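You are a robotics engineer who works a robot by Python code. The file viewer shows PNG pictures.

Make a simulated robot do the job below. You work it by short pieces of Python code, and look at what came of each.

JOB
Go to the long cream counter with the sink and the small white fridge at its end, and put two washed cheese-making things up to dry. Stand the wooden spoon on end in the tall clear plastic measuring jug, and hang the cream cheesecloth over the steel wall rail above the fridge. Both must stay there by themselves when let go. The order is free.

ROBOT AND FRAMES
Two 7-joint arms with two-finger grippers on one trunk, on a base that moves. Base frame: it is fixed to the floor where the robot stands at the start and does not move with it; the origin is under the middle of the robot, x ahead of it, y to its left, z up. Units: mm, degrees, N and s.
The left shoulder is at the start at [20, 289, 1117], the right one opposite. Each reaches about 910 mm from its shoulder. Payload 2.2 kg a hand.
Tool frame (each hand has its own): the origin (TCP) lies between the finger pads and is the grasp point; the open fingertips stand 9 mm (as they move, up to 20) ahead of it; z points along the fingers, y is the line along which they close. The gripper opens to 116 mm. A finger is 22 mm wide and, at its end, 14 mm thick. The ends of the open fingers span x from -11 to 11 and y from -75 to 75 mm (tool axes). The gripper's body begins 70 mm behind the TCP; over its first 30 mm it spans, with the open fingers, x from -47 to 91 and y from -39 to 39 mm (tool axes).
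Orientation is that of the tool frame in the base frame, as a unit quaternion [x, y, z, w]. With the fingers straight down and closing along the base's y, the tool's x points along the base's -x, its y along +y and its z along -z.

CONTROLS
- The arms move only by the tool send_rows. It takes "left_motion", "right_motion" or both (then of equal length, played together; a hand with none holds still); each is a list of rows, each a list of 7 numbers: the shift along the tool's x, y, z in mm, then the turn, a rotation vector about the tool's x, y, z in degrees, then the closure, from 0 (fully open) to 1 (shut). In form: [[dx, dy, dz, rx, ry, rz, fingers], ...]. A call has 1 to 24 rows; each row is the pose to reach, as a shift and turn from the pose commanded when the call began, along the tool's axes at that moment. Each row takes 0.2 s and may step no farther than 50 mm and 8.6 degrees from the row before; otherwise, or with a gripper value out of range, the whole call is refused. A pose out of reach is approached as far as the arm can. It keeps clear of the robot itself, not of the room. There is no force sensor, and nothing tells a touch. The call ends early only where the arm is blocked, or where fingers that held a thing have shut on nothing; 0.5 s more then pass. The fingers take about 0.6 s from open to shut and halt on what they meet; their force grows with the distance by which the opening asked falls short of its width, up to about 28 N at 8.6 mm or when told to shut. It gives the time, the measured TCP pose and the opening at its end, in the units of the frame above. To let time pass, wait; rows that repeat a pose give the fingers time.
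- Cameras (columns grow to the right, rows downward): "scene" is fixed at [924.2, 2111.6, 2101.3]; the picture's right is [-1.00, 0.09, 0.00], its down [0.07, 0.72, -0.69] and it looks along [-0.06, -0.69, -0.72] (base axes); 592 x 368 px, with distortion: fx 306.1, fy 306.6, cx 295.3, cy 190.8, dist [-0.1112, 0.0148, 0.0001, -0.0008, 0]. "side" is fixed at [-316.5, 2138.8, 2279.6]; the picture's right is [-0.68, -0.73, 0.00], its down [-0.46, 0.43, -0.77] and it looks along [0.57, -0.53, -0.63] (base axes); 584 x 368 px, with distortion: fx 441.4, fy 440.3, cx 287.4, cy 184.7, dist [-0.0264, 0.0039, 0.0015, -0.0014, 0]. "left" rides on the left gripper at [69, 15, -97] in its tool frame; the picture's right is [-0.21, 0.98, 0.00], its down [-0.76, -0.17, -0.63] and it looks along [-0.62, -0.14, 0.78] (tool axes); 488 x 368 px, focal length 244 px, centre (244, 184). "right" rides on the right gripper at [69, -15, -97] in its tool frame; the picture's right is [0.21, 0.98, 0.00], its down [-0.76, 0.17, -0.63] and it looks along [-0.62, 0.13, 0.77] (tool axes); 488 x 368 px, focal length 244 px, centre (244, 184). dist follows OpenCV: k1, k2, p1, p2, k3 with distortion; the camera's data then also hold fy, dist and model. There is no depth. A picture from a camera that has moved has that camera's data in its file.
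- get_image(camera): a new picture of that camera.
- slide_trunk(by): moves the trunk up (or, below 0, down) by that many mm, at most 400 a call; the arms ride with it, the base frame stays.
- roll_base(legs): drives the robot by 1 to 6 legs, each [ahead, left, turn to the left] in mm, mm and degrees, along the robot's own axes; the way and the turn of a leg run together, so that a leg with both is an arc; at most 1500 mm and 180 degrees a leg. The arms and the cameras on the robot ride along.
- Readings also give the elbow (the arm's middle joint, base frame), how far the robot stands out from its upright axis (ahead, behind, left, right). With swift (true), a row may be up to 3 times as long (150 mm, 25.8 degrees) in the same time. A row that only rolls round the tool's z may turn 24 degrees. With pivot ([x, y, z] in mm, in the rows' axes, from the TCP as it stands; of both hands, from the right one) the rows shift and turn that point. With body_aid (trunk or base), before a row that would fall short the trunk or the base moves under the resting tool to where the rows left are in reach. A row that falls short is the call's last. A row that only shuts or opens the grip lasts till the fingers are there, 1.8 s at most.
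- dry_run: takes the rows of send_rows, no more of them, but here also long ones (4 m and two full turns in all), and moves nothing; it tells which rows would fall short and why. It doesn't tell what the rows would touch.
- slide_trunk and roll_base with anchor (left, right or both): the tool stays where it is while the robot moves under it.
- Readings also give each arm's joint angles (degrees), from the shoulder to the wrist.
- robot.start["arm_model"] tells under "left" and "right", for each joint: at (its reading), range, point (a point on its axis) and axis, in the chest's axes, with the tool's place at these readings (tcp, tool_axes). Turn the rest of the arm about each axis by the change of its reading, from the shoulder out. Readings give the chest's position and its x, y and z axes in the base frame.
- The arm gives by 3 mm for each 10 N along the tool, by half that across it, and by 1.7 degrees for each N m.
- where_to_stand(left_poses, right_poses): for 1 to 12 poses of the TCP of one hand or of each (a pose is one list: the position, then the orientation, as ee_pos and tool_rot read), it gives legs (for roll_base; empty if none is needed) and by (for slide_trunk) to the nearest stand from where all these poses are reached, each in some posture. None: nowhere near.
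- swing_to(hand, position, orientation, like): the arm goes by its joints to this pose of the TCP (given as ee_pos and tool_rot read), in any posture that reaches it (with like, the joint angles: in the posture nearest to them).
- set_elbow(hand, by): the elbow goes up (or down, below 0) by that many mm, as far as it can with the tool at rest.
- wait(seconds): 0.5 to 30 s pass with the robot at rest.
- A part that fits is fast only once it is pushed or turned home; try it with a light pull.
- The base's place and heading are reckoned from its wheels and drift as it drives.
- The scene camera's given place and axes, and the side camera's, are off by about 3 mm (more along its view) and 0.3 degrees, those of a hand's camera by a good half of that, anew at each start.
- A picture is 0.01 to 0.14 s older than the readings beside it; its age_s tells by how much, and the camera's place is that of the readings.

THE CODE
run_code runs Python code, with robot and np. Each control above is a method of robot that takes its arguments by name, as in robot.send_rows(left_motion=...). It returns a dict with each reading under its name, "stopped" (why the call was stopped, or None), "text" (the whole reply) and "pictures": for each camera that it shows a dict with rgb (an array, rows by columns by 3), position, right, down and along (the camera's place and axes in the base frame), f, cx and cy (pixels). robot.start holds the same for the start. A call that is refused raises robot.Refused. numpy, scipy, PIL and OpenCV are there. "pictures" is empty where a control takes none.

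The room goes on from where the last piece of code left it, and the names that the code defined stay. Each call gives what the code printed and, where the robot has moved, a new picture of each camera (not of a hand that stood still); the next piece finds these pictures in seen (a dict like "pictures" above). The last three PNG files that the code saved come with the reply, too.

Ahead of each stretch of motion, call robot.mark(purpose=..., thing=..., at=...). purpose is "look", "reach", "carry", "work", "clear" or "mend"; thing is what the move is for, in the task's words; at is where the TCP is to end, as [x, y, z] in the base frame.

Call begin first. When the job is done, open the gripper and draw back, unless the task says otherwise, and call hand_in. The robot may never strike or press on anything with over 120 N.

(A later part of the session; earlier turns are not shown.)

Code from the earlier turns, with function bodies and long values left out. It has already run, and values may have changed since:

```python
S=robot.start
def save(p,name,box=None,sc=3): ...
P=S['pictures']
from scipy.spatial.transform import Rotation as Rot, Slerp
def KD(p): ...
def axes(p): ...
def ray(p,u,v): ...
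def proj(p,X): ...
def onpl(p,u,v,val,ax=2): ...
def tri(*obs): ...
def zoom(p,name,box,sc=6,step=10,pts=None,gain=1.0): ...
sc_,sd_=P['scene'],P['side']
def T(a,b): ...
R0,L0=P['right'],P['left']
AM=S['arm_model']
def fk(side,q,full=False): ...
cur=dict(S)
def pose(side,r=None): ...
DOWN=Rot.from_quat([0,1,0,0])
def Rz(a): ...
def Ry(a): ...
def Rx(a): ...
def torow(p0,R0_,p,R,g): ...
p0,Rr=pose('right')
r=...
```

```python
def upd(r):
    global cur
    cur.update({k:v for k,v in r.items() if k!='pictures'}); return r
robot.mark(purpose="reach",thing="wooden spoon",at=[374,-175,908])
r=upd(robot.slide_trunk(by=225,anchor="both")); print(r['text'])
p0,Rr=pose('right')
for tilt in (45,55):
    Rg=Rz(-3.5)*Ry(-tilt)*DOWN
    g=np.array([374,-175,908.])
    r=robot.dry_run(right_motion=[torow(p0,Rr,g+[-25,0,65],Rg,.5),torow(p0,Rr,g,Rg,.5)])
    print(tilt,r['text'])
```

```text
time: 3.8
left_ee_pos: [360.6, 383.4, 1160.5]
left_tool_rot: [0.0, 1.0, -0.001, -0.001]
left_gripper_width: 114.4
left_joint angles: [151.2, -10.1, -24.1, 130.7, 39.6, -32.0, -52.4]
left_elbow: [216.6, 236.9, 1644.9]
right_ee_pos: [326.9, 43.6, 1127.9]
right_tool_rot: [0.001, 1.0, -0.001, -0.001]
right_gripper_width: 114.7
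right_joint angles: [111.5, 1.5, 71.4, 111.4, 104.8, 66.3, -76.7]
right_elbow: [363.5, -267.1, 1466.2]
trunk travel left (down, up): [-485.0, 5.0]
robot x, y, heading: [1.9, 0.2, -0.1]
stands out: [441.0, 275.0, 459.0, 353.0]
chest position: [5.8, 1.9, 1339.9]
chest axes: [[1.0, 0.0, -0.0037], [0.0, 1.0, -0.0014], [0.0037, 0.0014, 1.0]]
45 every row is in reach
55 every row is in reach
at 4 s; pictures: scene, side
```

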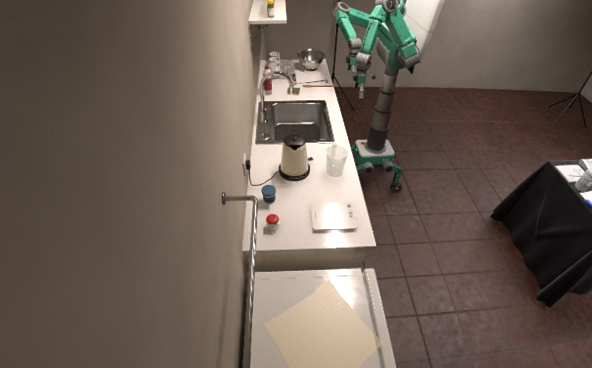

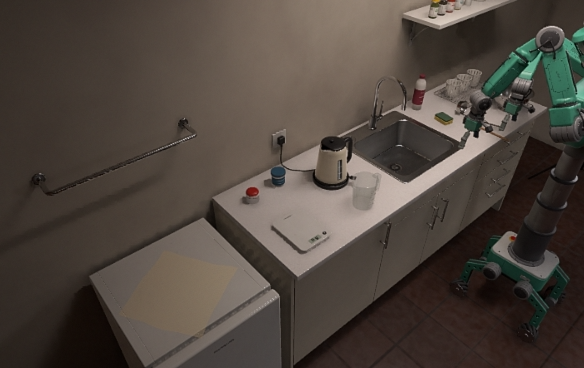

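```python
from scipy.interpolate import PchipInterpolator, CubicSpline
def ease(n,r=0.25):
    t=np.linspace(0,1,400); v=np.minimum(1,np.minimum(t,1-t)/r+0.15); s=np.cumsum(v); s=(s-s[0])/(s[-1]-s[0])
    return np.interp(np.arange(1,n+1)/n,t,s)
def path(p0,R0_,wps,n,knots=None):
    ps=np.array([p0]+[w[0] for w in wps],float); Rs=Rot.concatenate([R0_]+[w[1] for w in wps])
    if knots is None:
        d=[max(np.linalg.norm(ps[i+1]-ps[i])/50,np.degrees((Rs[i].inv()*Rs[i+1]).magnitude())/8.6,1e-3) for i in range(len(wps))]
        knots=np.r_[0,np.cumsum(d)]
    k=np.array(knots,float)/knots[-1]
    f=PchipInterpolator(k,ps); sl=Slerp(k,Rs); s=np.clip(ease(n),0,1)
    return [(f(x),sl(x)) for x in s]
def rows(side,wps,n,g,knots=None,start=None):
    p0,R0_=start or pose(side); pp=path(p0,R0_,wps,n,knots)
    gs=g if hasattr(g,'__len__') else [g]*n
    return [torow(p0,R0_,p,R,gg) for (p,R),gg in zip(pp,gs)]
def steps(rw):
    a=np.array([[0]*7]+rw); Rs=Rot.from_rotvec(a[:,3:6],degrees=True)
    return np.linalg.norm(np.diff(a[:,:3],axis=0),axis=1).max().round(1), np.degrees((Rs[:-1].inv()*Rs[1:]).magnitude()).max().round(1)
Rg=Rz(-3.5)*Ry(-48)*DOWN
g=np.array([374,-175,908.])
rw=rows('right',[(g+[-25,1,58],Rg)],10,list(np.linspace(0.1,0.55,7))+[.55]*3)
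print(steps(rw),robot.dry_run(right_motion=rw)['text'])
r=upd(robot.send_rows(right_motion=rw)); print(r['text'])
```

```text
(np.float64(33.2), np.float64(5.9)) every row is in reach
time: 6.8
left_ee_pos: [360.7, 382.6, 1162.3]
left_tool_rot: [0.0, 1.0, -0.001, -0.001]
left_gripper_width: 114.4
left_joint angles: [151.2, -10.0, -24.2, 130.6, 39.6, -31.9, -52.5]
left_elbow: [216.8, 239.1, 1642.5]
right_ee_pos: [347.8, -175.7, 967.5]
right_tool_rot: [0.029, 0.913, -0.01, 0.406]
right_gripper_width: 50.7
right_joint angles: [96.5, 2.1, 26.7, 137.4, 20.6, 92.5, -16.6]
right_elbow: [382.1, -284.7, 1356.8]
right joints allow a turn about the tool's z of: [310.0, -60.0]
trunk travel left (down, up): [-485.0, 5.0]
robot x, y, heading: [1.9, 0.2, -0.1]
stands out: [461.0, 275.0, 459.0, 361.0]
chest position: [5.5, 0.5, 1341.2]
chest axes: [[1.0, 0.0, -0.0035], [0.0, 1.0, -0.0006], [0.0035, 0.0006, 1.0]]
at 7 s; pictures: scene, right, side
```

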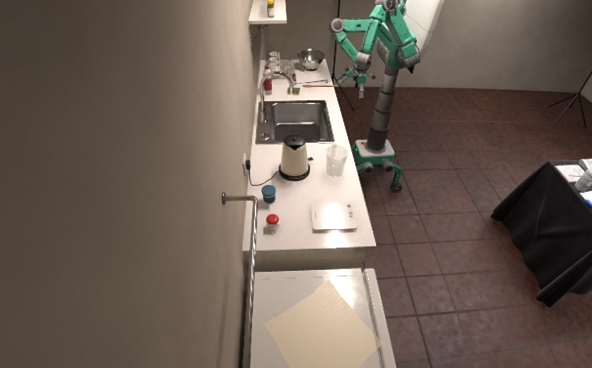

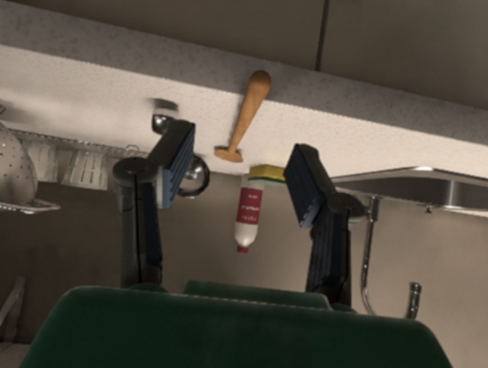

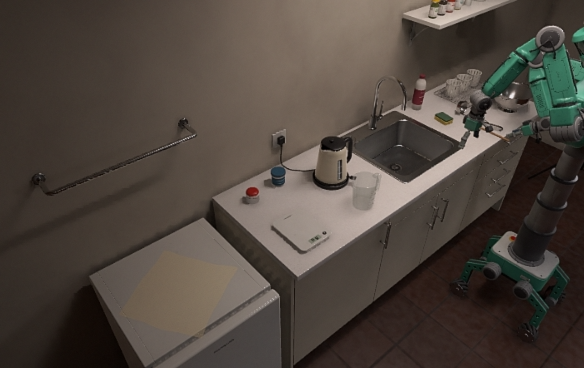

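```python
R1=seen['right']
zoom(R1,'a.png',(150,50,330,240),6,10,gain=1.4)
print(tri((R1,260,80.5),(R0,52,50)))
print('bowl',tri((R1,228,160),(L0,31,250.5)))
for q in [(260,80.5),(247,113),(233,147),(215,153),(243,160)]: print(onpl(R1,*q,908))
print([onpl(R1,*q,900) for q in [(0,43),(200,88),(487,153)]])
```

```text
(array([ 359.2, -172.5,  913.1]), [1.0, 1.0])
bowl (array([ 651.1, -185.4,  917.4]), [1.0, 1.0])
[ 371.  -172.4  908. ]
[ 430.8 -174.7  908. ]
[ 583.3 -181.2  908. ]
[ 663.4 -210.8  908. ]
[ 689.7 -158.   908. ]
[array([ 404.5, -351.5,  900. ]), array([ 417. , -214.6,  900. ]), array([443.3,  61.9, 900. ])]
at 7 s; pictures: a.png
```

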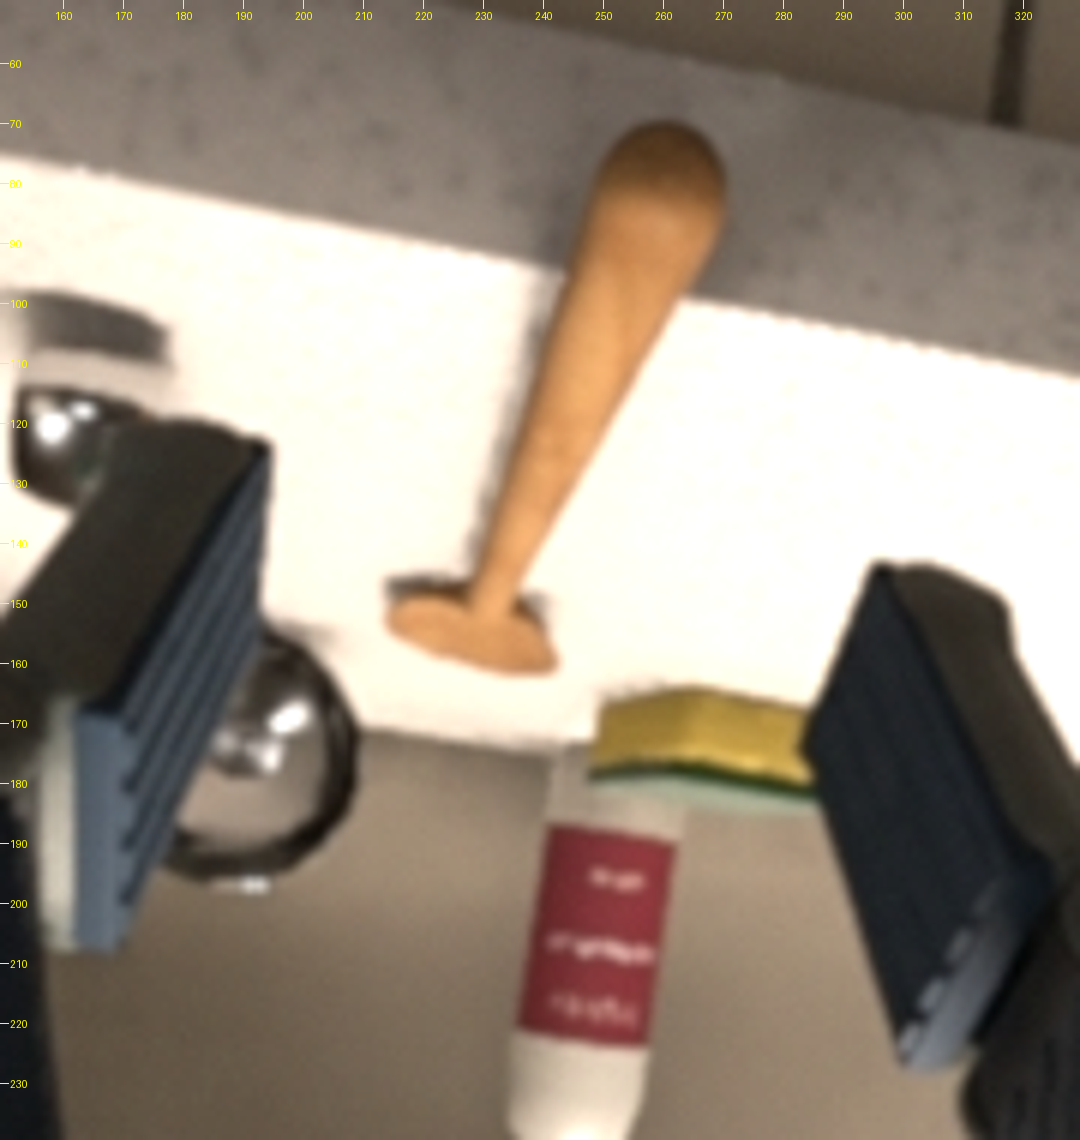

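```python
def toolcam(p,side,r=None):
    t,R=pose(side,r); q=dict(p); Ri=R.inv()
    q['position']=Ri.apply(p['position']-t)
    for k in('right','down','along'): q[k]=Ri.apply(p[k])
    return q
tc=toolcam(R1,'right'); print(tc['position'])
print(onpl(tc,194.5,123,-25.35,1),onpl(tc,295,143,25.35,1),onpl(tc,283,174,25.35,1),onpl(tc,172,169,-25.35,1),onpl(tc,169,207.5,-25.35,1))
Rg=Rz(-2.6)*Ry(-48)*DOWN
g=np.array([370.5,-172.8,914.5])
rw=rows('right',[(g,Rg)],5,[.58,.62,.66,.68,.7])
rw+= [rw[-1][:6]+[1.0]]
r=upd(robot.send_rows(right_motion=rw)); print(r['text'])
```

```text
[ 71.  -14.3 -96.8]
[ 21.6 -25.4   0.1] [13.5 25.4 16. ] [-6.9 25.4 15.5] [ 28.3 -25.4 -42.4] [ 15.4 -25.4 -44.6]
time: 9.1
left_ee_pos: [360.7, 382.6, 1162.3]
left_tool_rot: [0.0, 1.0, -0.001, -0.001]
left_gripper_width: 114.4
left_joint angles: [151.2, -10.0, -24.2, 130.6, 39.6, -31.9, -52.5]
left_elbow: [216.8, 239.1, 1642.5]
right_ee_pos: [370.9, -173.4, 914.2]
right_tool_rot: [0.019, 0.913, -0.012, 0.407]
right_gripper_width: 0.2
right_joint angles: [91.4, 0.8, 23.4, 127.5, 17.4, 87.3, -17.5]
right_elbow: [381.6, -282.2, 1319.4]
right joints allow a turn about the tool's z of: [310.0, -60.0]
trunk travel left (down, up): [-485.0, 5.0]
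robot x, y, heading: [1.9, 0.2, -0.1]
stands out: [460.0, 275.0, 459.0, 352.0]
chest position: [5.6, 0.5, 1341.2]
chest axes: [[1.0, 0.0, -0.0036], [0.0, 1.0, -0.0006], [0.0036, 0.0006, 1.0]]
at 9 s; pictures: scene, right, side
```

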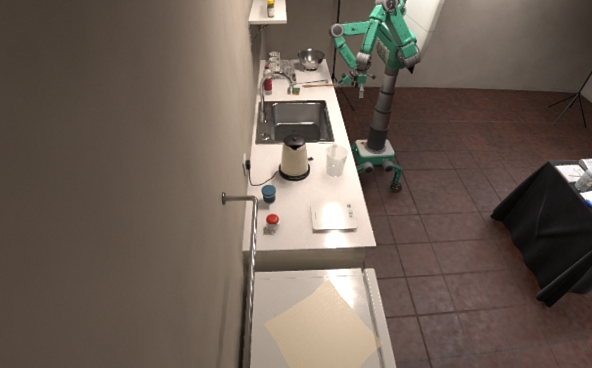

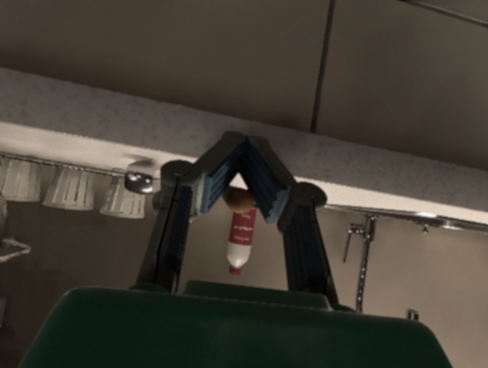

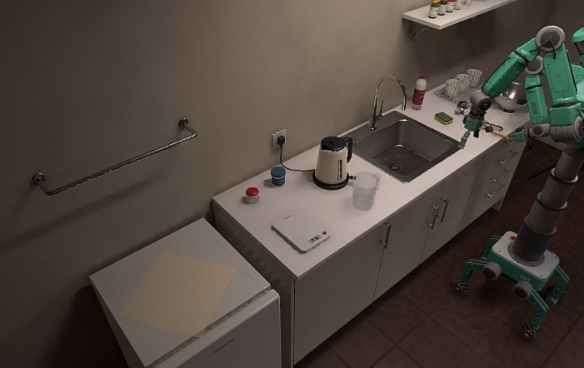

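```python
R2=seen['right']
zoom(R2,'a.png',(140,110,340,300),6,10,gain=2.6)
zoom(R1,'b.png',(90,100,380,320),4,10,gain=2.4)
zoom(R0,'c.png',(20,100,440,320),3,20,gain=2.4)
tc=toolcam(R2,'right'); print(tc['position'],R2['position'])
```

```text
[ 68.8 -12.6 -96.5] [ 252.7 -180.7  927.6]
at 9 s; pictures: a.png, b.png, c.png
```

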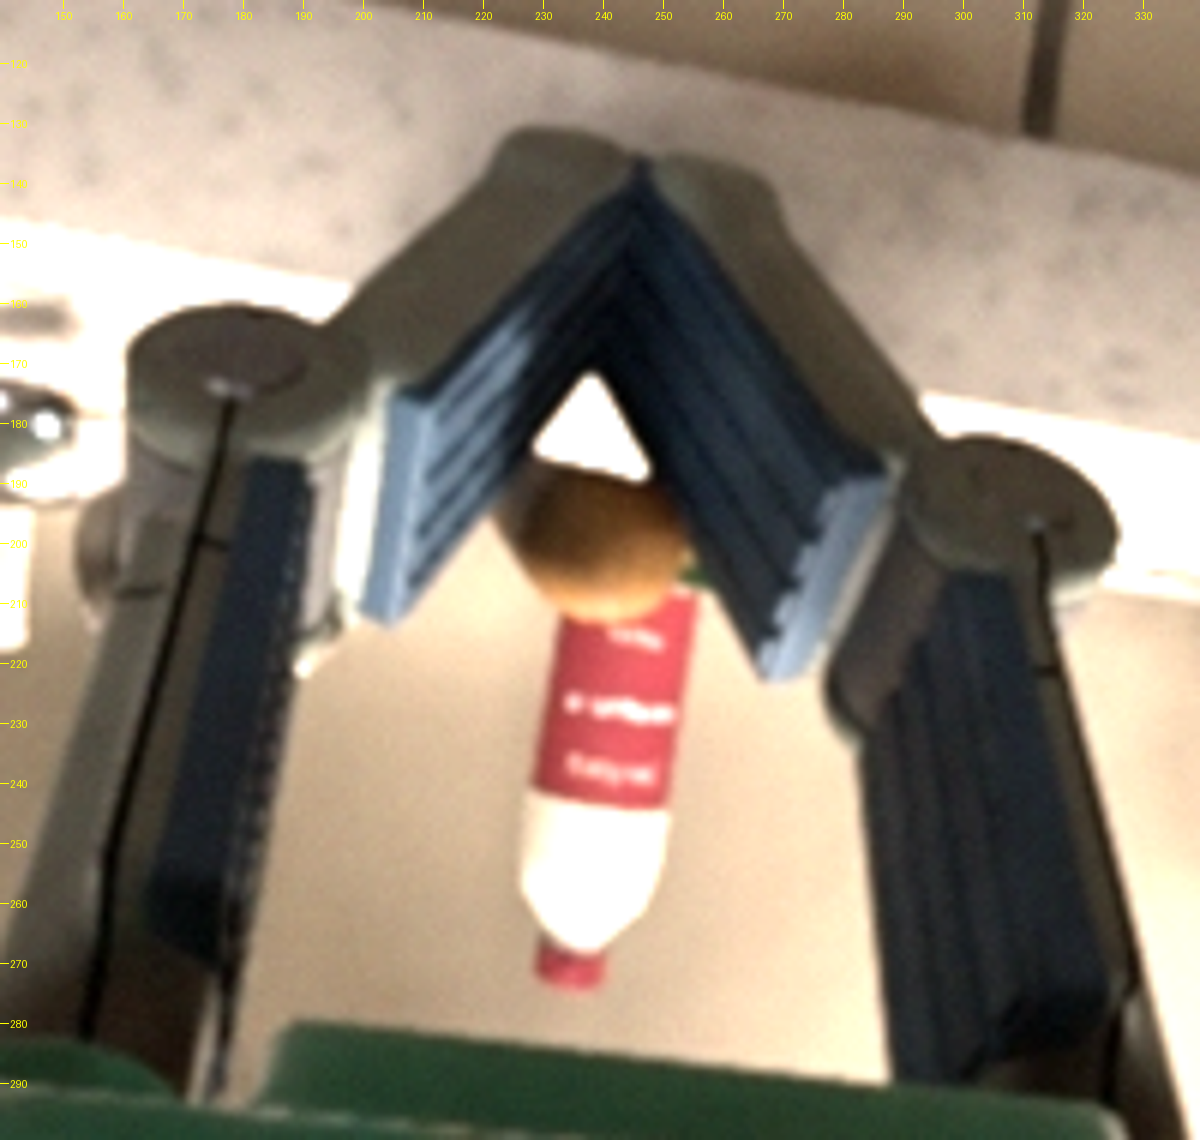

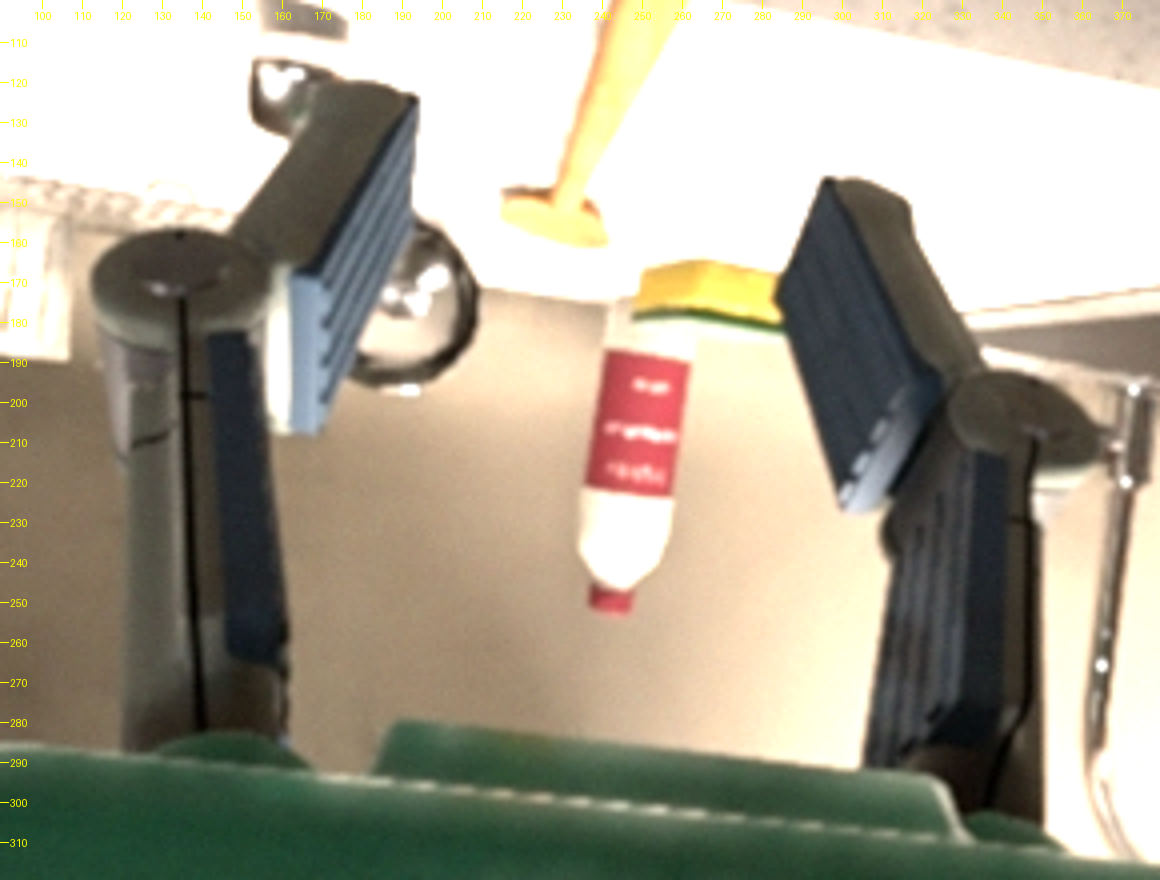

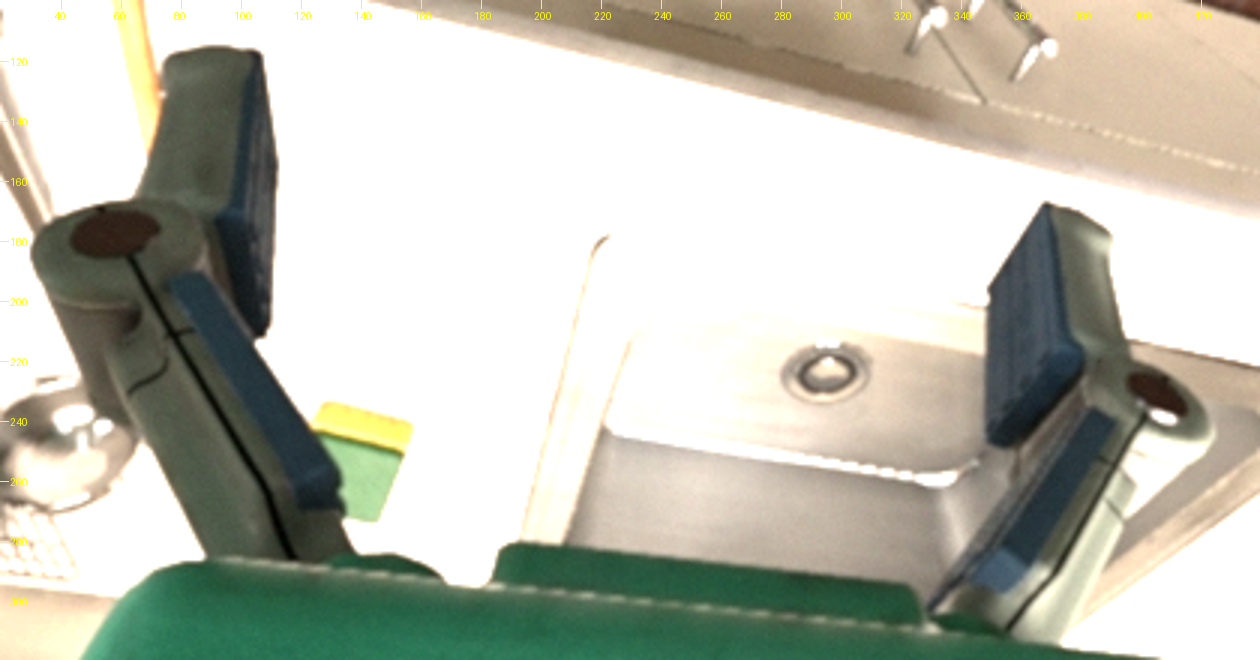

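```python
tcs=[toolcam(R0,'right',S),toolcam(R2,'right')]
for t_ in tcs: print(t_['position'],t_['right']*100,t_['down']*100,t_['along']*100)
tc=dict(tcs[1]); 
def pads(name,pts):
    print(name)
    for lab,(u,v),x in pts: print('  ',lab,onpl(tc,u,v,x,0))
pads('shut',[('tip near',(246,136),10),('tip far',(238,171),-10),('L base near',(211,176),10),('L base far',(206,213),-10),('R base near',(281,188),10),('R base far',(266,222),-10),('L joint',(177,168),12),('R joint',(311,192),12)])
pads('50',[('L tip near',(194.5,123),10),('L tip far',(192,160),-10),('R tip near',(295,143),10),('R tip far',(283,174),-10),('L base near',(172,169),10),('L base far',(169,207.5),-10),('R base far',(299.5,227),-10),('L joint',(135,165),12),('R joint',(348,202),12)])
pads('open',[('L tip near',(107,117),10),('L tip far',(112,155),-10),('R tip near',(367,167),10),('R tip far',(348,196),-10),('L base near',(101,171),10),('L base far',(109,211),-10),('R base far',(349,246),-10),('L joint',(57.5,177),12),('R joint',(405,231),12)])
t,R=pose('right')
for x in (359,370,380,390): print(x,R.inv().apply(np.array([x,-172.5,913])-t),proj(R2,[x,-172.5,913]))
print('end ball',onpl(R2,239,198,359,0),onpl(R2,239,198,363,0))
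print('edge',onpl(R2,140,146,394,0),onpl(R2,340,183,398,0))
zoom(seen['scene'],'a.png',(280,65,350,105),16,5)
zoom(seen['side'],'b.png',(460,105,530,160),14,5,gain=1.5)
L2=robot.get_image(camera='left')['pictures']['left']
zoom(L2,'c.png',(0,205,70,300),10,10,gain=1.3,pts=[[651.1,-185.4,917.4]])
```

```text
[ 69.6 -12.7 -95. ] [21.5 97.7  0. ] [-75.7  16.7 -63.1] [-61.7  13.6  77.5]
[ 68.8 -12.6 -96.5] [21.4 97.7  0.3] [-75.8  16.8 -63. ] [-61.6  13.3  77.7]
shut
   tip near [10.   0.9 17.3]
   tip far [-10.    0.9  13.4]
   L base near [ 10.  -13.1 -20.9]
   L base far [-10.  -12.6 -21.8]
   R base near [ 10.   15.3 -20.8]
   R base far [-10.   14.6 -21.6]
   L joint [ 12.  -25.9 -22.3]
   R joint [ 12.   27.  -22.6]
50
   L tip near [ 10.  -26.1  20.2]
   L tip far [-10.  -25.   15.9]
   R tip near [10.  28.2 20.4]
   R tip far [-10.   27.7  18.4]
   L base near [ 10.  -28.  -20.8]
   L base far [-10.  -28.4 -21.9]
   R base far [-10.   30.6 -21.6]
   L joint [ 12.  -40.2 -24.8]
   R joint [ 12.   42.2 -24.9]
open
   L tip near [ 10. -64.   9.]
   L tip far [-10.  -63.6   7.8]
   R tip near [10.  66.5  9.7]
   R tip far [-10.   65.4   8.3]
   L base near [ 10.  -50.2 -28.7]
   L base far [-10.  -50.1 -28.6]
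   R base far [-10.   52.8 -28.5]
   L joint [ 12.  -58.9 -37.1]
   R joint [ 12.   61.4 -36.3]
359 [ 8.9  0.4 -8.1] [[244.4 165.6]]
370 [1.5 0.9 0.1] [[242.1 168.3]]
380 [-5.2  1.3  7.5] [[240.4 170.4]]
390 [-11.8   1.8  15. ] [[239.  172.2]]
end ball [ 359.  -172.4  927.4] [ 363.  -172.1  927.4]
edge [ 394.  -229.7  907.9] [ 398.  -108.8  907.6]
at 9 s; pictures: a.png, b.png, c.png
```

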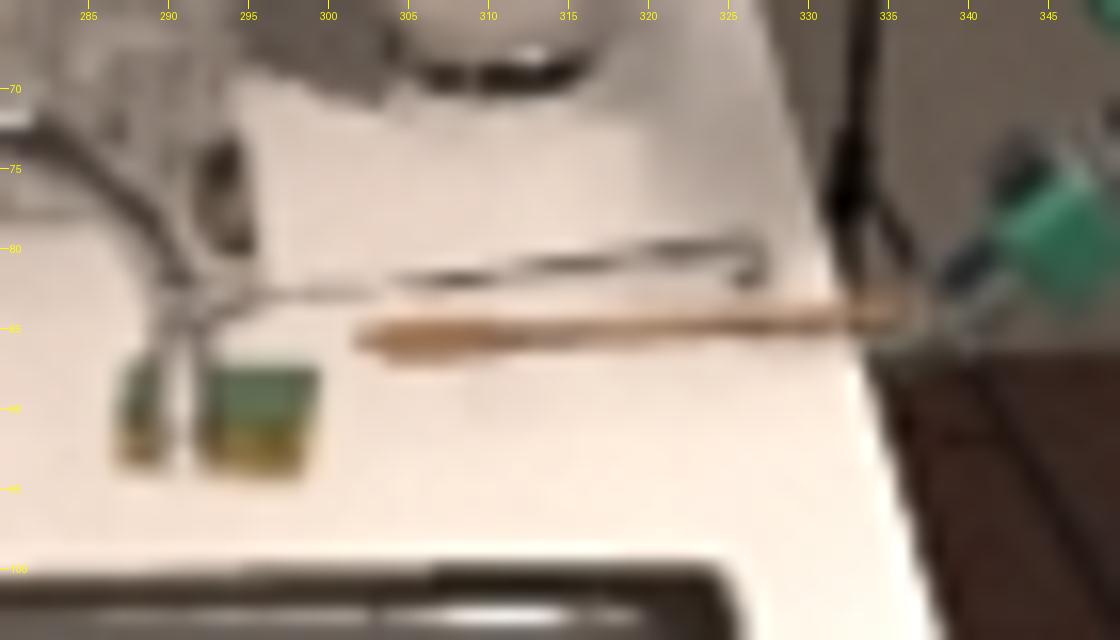

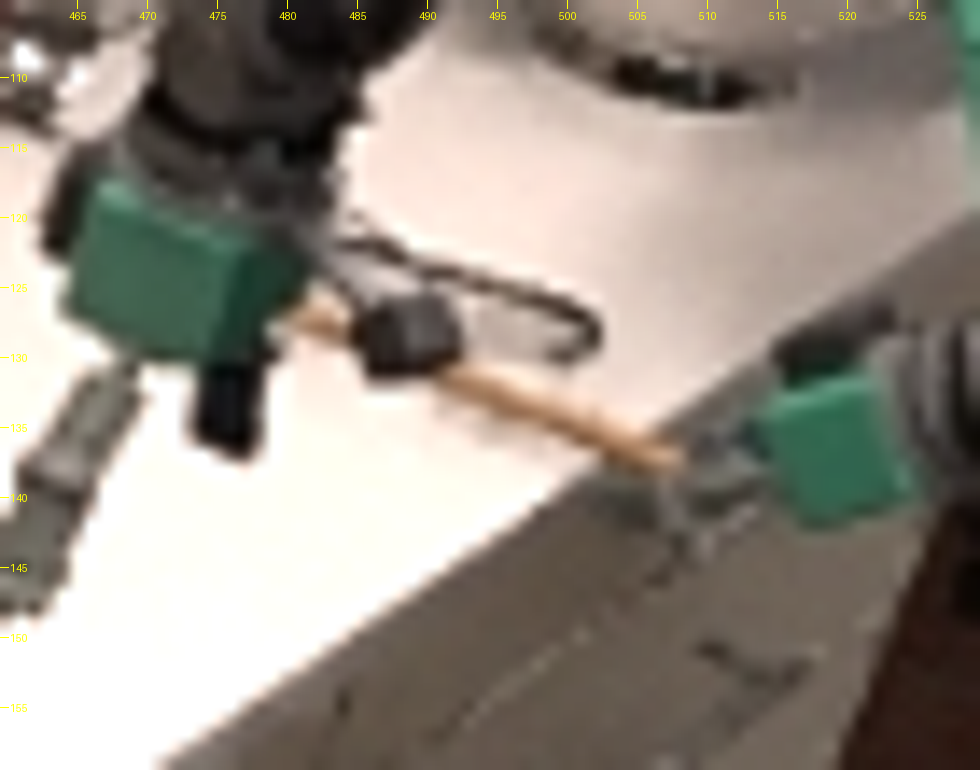

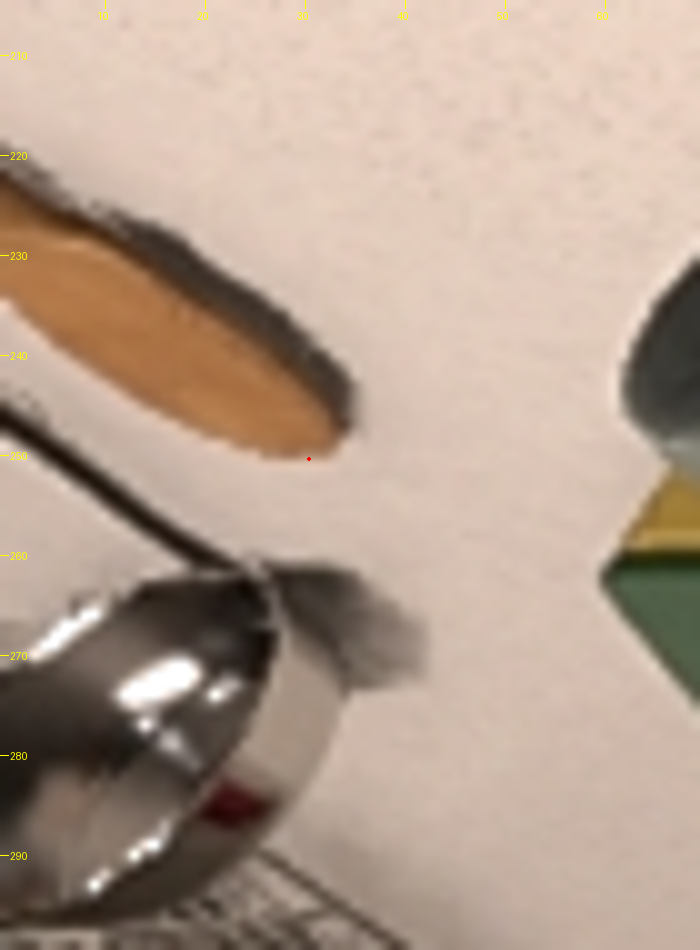

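```python
print('ladle near edge',tri((R1,176,108),(R0,20,110)))
Rg=Rz(-2.5)*DOWN
g=np.array([441,-176,926.])
robot.mark(purpose="mend",thing="wooden spoon",at=list(g))
p0,R0r=pose('right')
rw=[[0,0,0,0,0,0,.78]]+rows('right',[(np.array([384,-173.6,938]),Rz(-2.5)*Ry(-33)*DOWN),(np.array([436,-175.8,940]),Rz(-2.5)*Ry(-3)*DOWN),(g+[0,0,6],Rg)],11,.78)
print(steps(rw),robot.dry_run(right_motion=rw)['text'])
r=upd(robot.send_rows(right_motion=rw)); print(r['text'])
R3=robot.get_image(camera='right')['pictures']['right']
zoom(R3,'a.png',(100,0,380,320),3.5,10,gain=1.3,pts=[[x,-172.5-(x-359)*0.044,913] for x in range(400,660,20)])
```

```text
ladle near edge (array([ 447.1, -236.8,  908.8]), [1.0, 1.0])
(np.float64(10.3), np.float64(5.3)) every row is in reach
time: 12.7
left_ee_pos: [360.2, 383.2, 1161.3]
left_tool_rot: [0.0, 1.0, -0.001, -0.001]
left_gripper_width: 114.4
left_joint angles: [151.4, -10.1, -24.2, 130.7, 39.5, -32.1, -52.5]
left_elbow: [215.3, 235.7, 1644.5]
right_ee_pos: [440.4, -175.0, 931.3]
right_tool_rot: [0.022, 1.0, 0.001, 0.002]
right_gripper_width: 24.3
right_joint angles: [109.4, 9.0, 26.5, 105.4, 100.9, 28.4, -99.1]
right_elbow: [372.0, -330.0, 1431.4]
right joints allow a turn about the tool's z of: [320.0, -70.0]
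trunk travel left (down, up): [-485.0, 5.0]
robot x, y, heading: [1.9, 0.2, -0.1]
stands out: [488.0, 275.0, 458.0, 399.0]
chest position: [4.7, -0.5, 1339.8]
chest axes: [[1.0, 0.0, -0.0042], [0.0, 1.0, -0.0001], [0.0042, 0.0001, 1.0]]
at 13 s; pictures: scene, right, side, a.png
```

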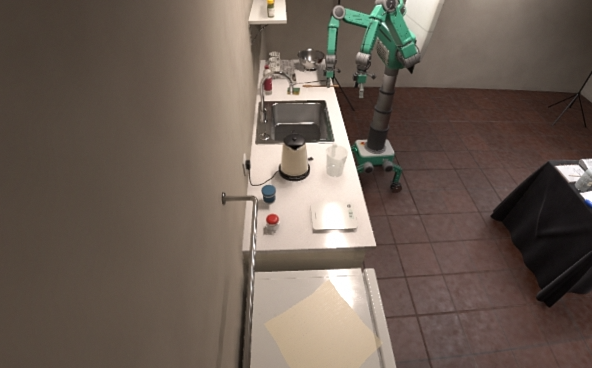

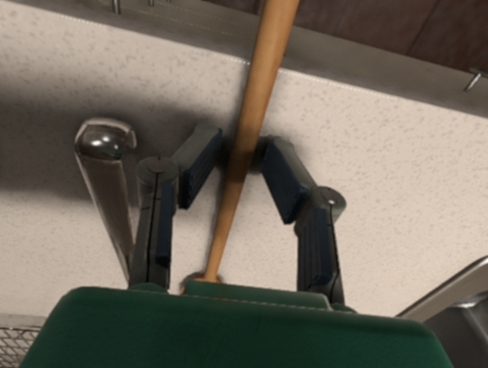

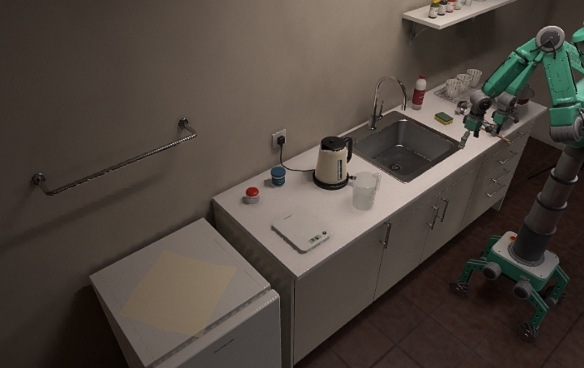

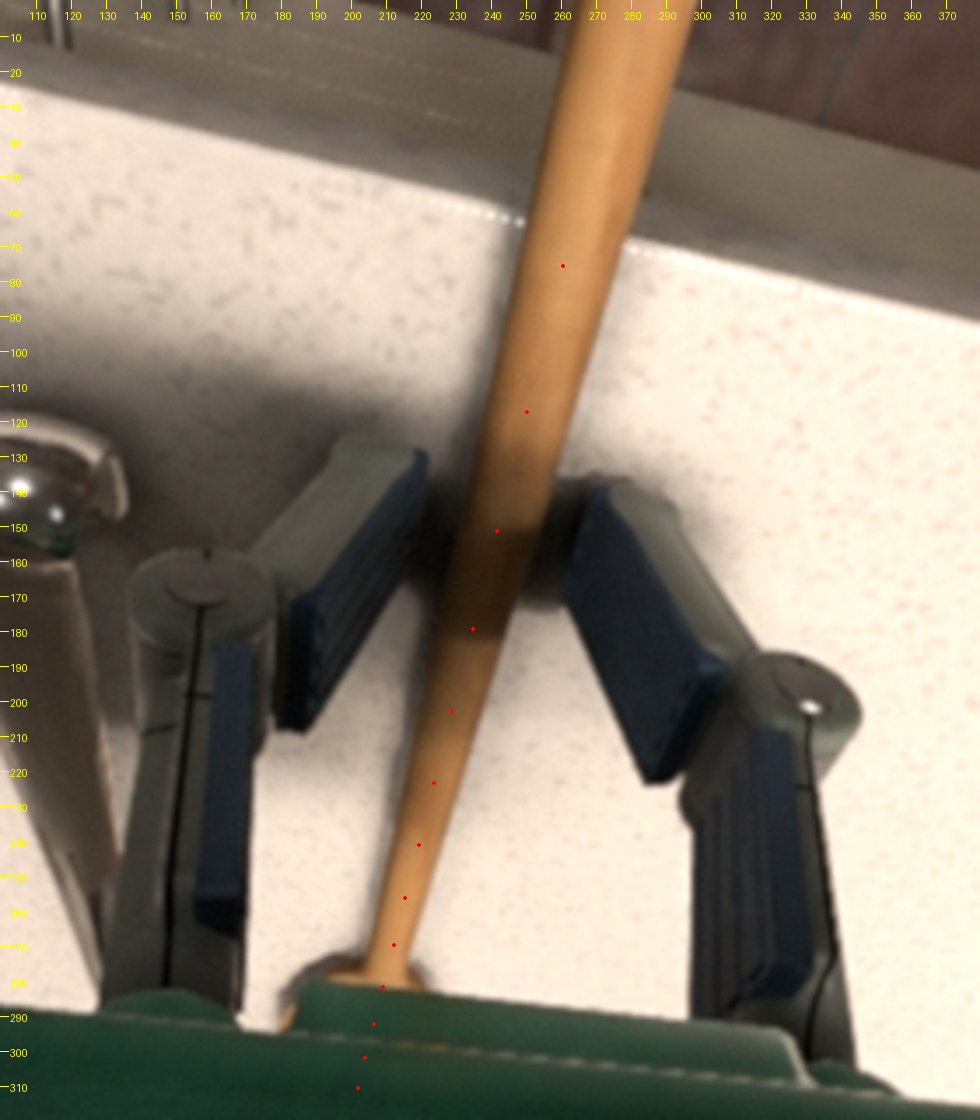

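```python
rw=[[0,0,3,0,0,0,.78],[0,0,5.8,0,0,0,.78],[0,0,5.8,0,0,0,1.0]]
r=upd(robot.send_rows(right_motion=rw)); print(r['text'])
R4=robot.get_image(camera='right')['pictures']['right']
zoom(R4,'a.png',(100,0,380,320),3.5,10,gain=1.6,pts=[[x,-172.5-(x-359)*0.044,913] for x in range(400,660,20)])
```

```text
time: 14.3
left_ee_pos: [359.9, 383.1, 1161.5]
left_tool_rot: [0.0, 1.0, -0.001, -0.001]
left_gripper_width: 114.4
left_joint angles: [151.3, -10.1, -24.2, 130.6, 39.5, -32.1, -52.4]
left_elbow: [215.7, 240.8, 1641.5]
right_ee_pos: [441.5, -175.6, 929.9]
right_tool_rot: [0.022, 1.0, 0.0, 0.001]
right_gripper_width: 7.6
right_joint angles: [108.9, 9.0, 26.7, 105.0, 100.9, 28.6, -99.3]
right_elbow: [371.9, -332.8, 1432.3]
right joints allow a turn about the tool's z of: [320.0, -70.0]
trunk travel left (down, up): [-485.0, 5.0]
robot x, y, heading: [1.9, 0.2, -0.1]
stands out: [488.0, 275.0, 458.0, 399.0]
chest position: [4.4, 1.3, 1339.1]
chest axes: [[1.0, 0.0, -0.0032], [0.0, 1.0, -0.0003], [0.0032, 0.0003, 1.0]]
at 14 s; pictures: scene, right, side, a.png
```

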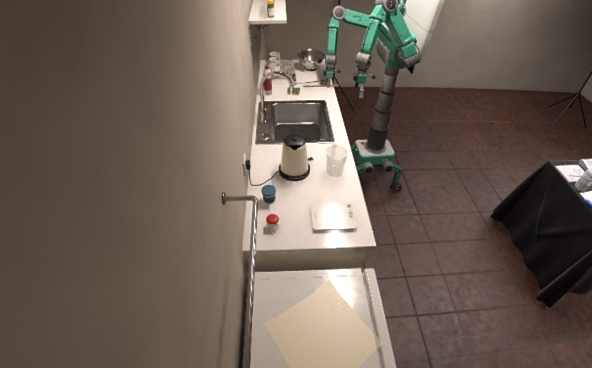

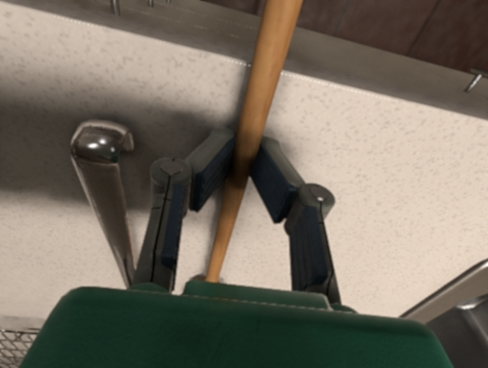

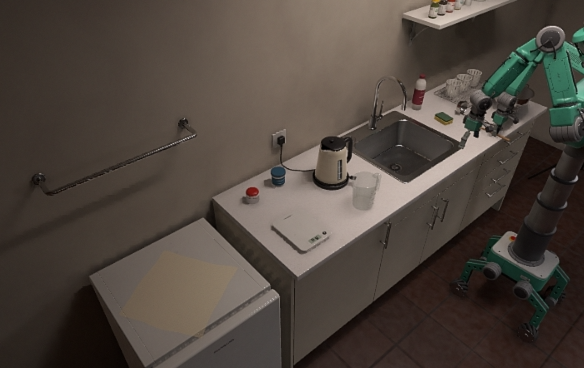

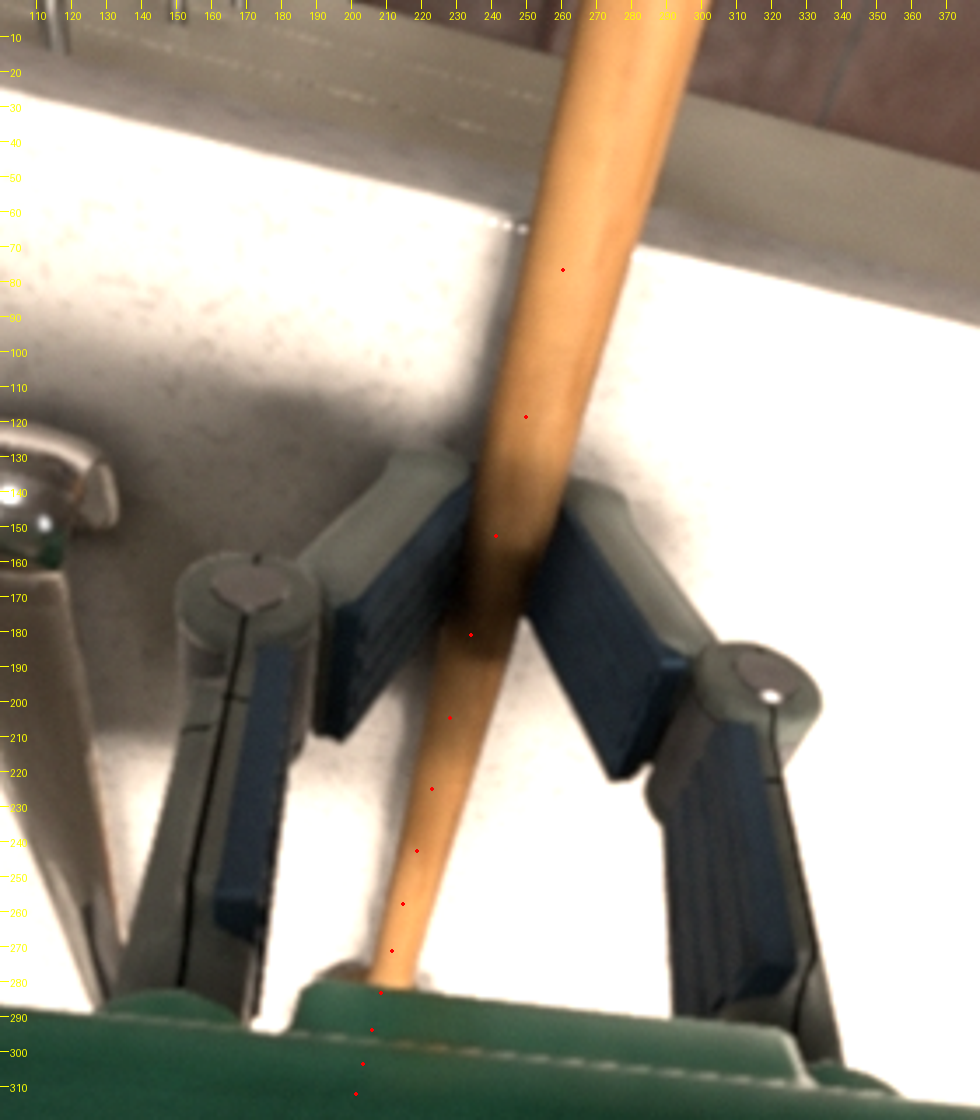

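```python
robot.mark(purpose="carry",thing="wooden spoon",at=[615,895,1112])
def Rsp(yaw,th): return Rz(yaw)*Ry(th)*DOWN
p0,Rr=pose('right'); st=(p0-[0,0,3.5],Rr)
wps=[(np.array([445,-174,985.]),Rsp(-2.5,0)),(np.array([475,-125,1150.]),Rsp(-55,35)),(np.array([520,-60,1305.]),Rsp(-110,84))]
rw=rows('right',wps,24,1.0,knots=[0,3.0,11,20],start=st)
print(steps(rw)); d=robot.dry_run(right_motion=rw)['text']; print(d)
```

```text
(np.float64(23.2), np.float64(8.2))
every row is in reach
at 14 s; pictures: scene, side
```

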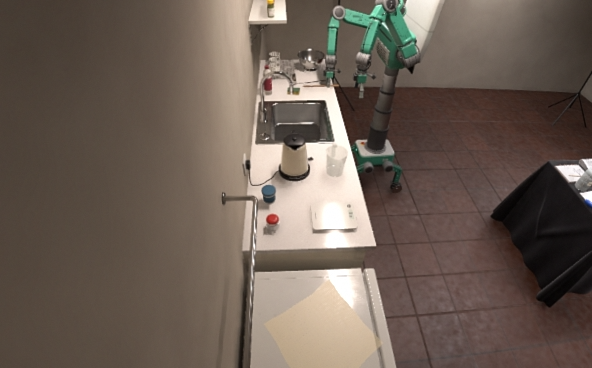

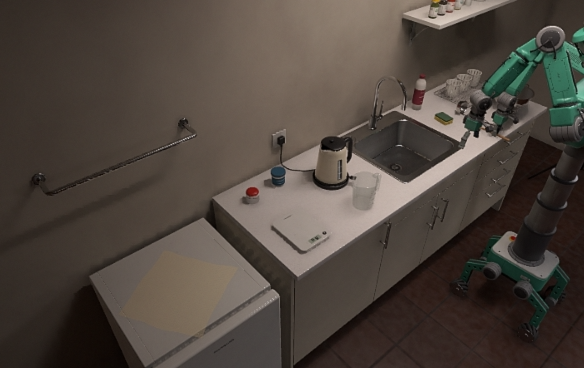

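```python
pp=path(*st,wps,24,[0,3.0,11,20])
print(np.array([p+R.apply([-217,0,12]) for p,R in pp])[::2])
k=5
r=upd(robot.send_rows(right_motion=rw[:k])); print(r['right_ee_pos'],r['right_gripper_width'],r['stopped'])
if r['right_gripper_width']>6 and not r['stopped']:
    rw2=[torow(*pp[k-1],p,R,1.0) for p,R in pp[k:]]
    r=upd(robot.send_rows(right_motion=rw2)); print(r['text'])
```

```text
[[ 658.4 -185.1  919.5]
 [ 659.3 -184.8  938.5]
 [ 661.6 -183.5  971.2]
 [ 656.  -221.3  982. ]
 [ 638.6 -248.   992. ]
 [ 610.1 -262.  1003.2]
 [ 572.5 -264.5 1015.9]
 [ 550.4 -237.6 1024.6]
 [ 532.1 -198.7 1036.5]
 [ 519.9 -150.  1053.4]
 [ 515.7 -105.  1071.7]
 [ 516.   -76.9 1084.6]]
[442.8, -174.9, 984.4] 7.2 None
time: 20.8
left_ee_pos: [360.0, 382.0, 1162.4]
left_tool_rot: [0.0, 1.0, 0.0, -0.001]
left_gripper_width: 114.4
left_joint angles: [151.1, -9.9, -24.1, 130.7, 39.6, -31.9, -52.5]
left_elbow: [219.3, 236.0, 1644.7]
right_ee_pos: [519.1, -61.9, 1304.7]
right_tool_rot: [0.608, 0.425, 0.548, -0.386]
right_gripper_width: 7.2
right_joint angles: [90.3, 50.1, 87.5, 115.9, 139.1, 5.6, -50.2]
right_elbow: [276.6, -546.3, 1341.1]
right joints allow a turn about the tool's z of: [240.0, -150.0]
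trunk travel left (down, up): [-485.0, 5.0]
robot x, y, heading: [1.9, 0.2, -0.1]
stands out: [547.0, 275.0, 457.0, 616.0]
chest position: [4.6, -1.1, 1341.2]
chest axes: [[1.0, 0.0, -0.0039], [0.0, 1.0, 0.0007], [0.0039, -0.0007, 1.0]]
at 21 s; pictures: scene, right, side
```

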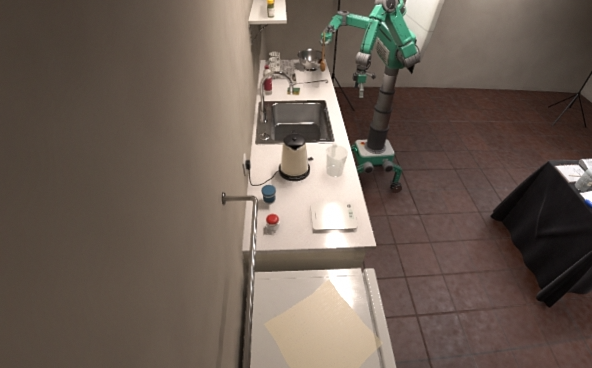

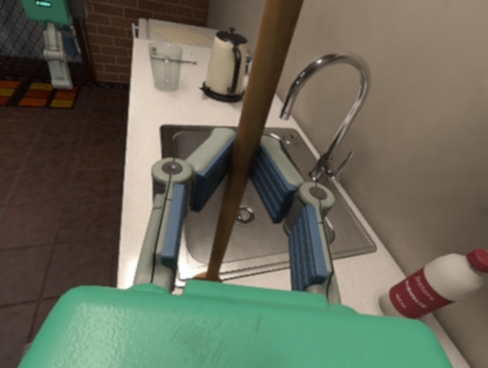

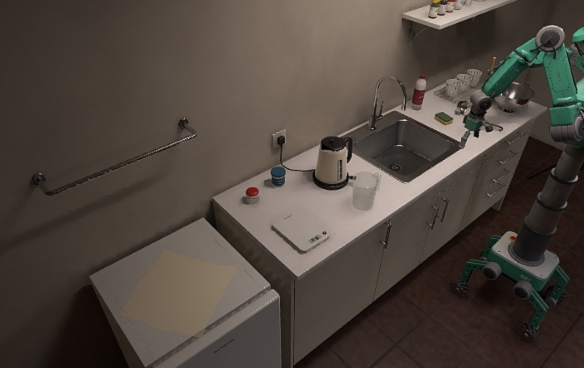

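```python
R5=seen['right']
def circ(c,r,n=24): 
    a=np.linspace(0,2*np.pi,n,endpoint=False); return np.array(c)+np.c_[r*np.cos(a),r*np.sin(a),0*a]
zoom(R5,'a.png',(125,10,225,105),10,5,pts=np.r_[circ([584,830,1055],57),circ([584,830,910],47)])
zoom(sd_,'b.png',(342,162,392,217),14,5,gain=1.3,pts=np.r_[circ([584,827,1044],57),circ([584,827,901],47)])
zoom(sc_,'c.png',(315,135,360,185),14,5,pts=np.r_[circ([584,827,1044],57),circ([584,827,901],47)])
```

```text
at 21 s; pictures: a.png, b.png, c.png
```

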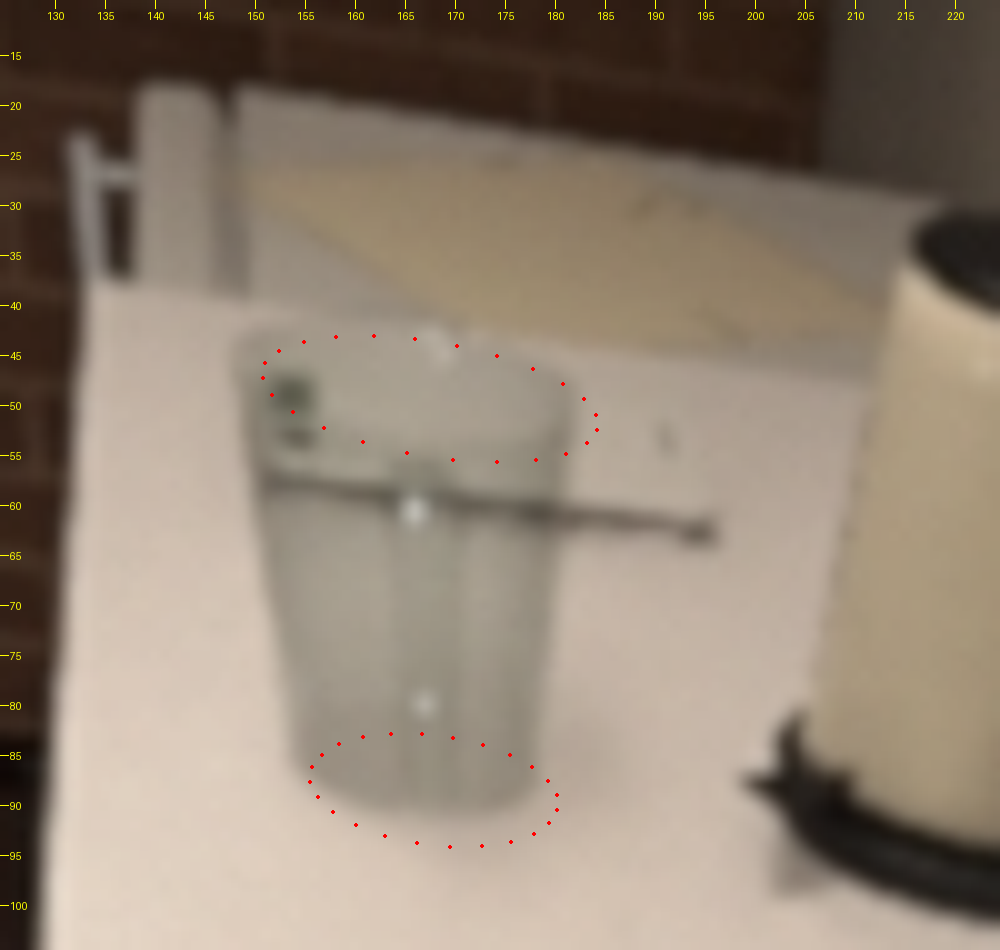

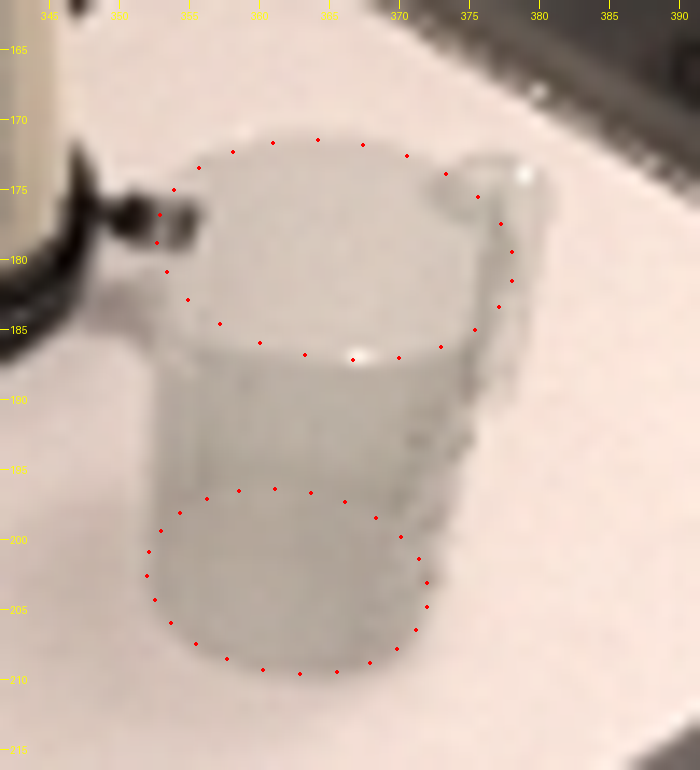

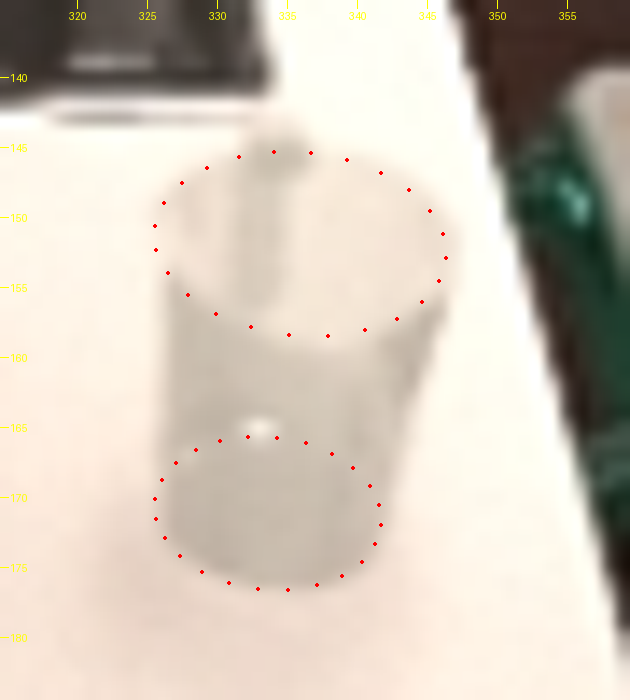

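```python
robot.mark(purpose="carry",thing="wooden spoon",at=[605,915,1112])
r=upd(robot.roll_base(legs=[[36,832,-2.7]])); print(r['text'])
```

```text
time: 25.7
left_ee_pos: [431.6, 1179.0, 1162.8]
left_tool_rot: [0.024, 1.0, 0.0, 0.0]
left_gripper_width: 114.4
left_joint angles: [151.1, -9.9, -24.2, 130.6, 39.6, -31.9, -52.5]
left_elbow: [284.2, 1042.3, 1643.4]
right_ee_pos: [568.7, 730.0, 1305.4]
right_tool_rot: [0.618, 0.411, 0.557, -0.372]
right_gripper_width: 7.2
right_joint angles: [90.3, 50.1, 87.5, 115.9, 139.1, 5.6, -50.3]
right_elbow: [303.2, 253.7, 1341.2]
trunk travel left (down, up): [-486.0, 4.0]
robot x, y, heading: [54.9, 813.0, -2.9]
stands out: [547.0, 283.0, 457.0, 616.0]
chest position: [57.4, 813.5, 1340.9]
chest axes: [[0.9989, -0.0477, -0.0038], [0.0477, 0.9989, 0.0007], [0.0038, -0.0008, 1.0]]
at 26 s; pictures: scene, right, left, side
```

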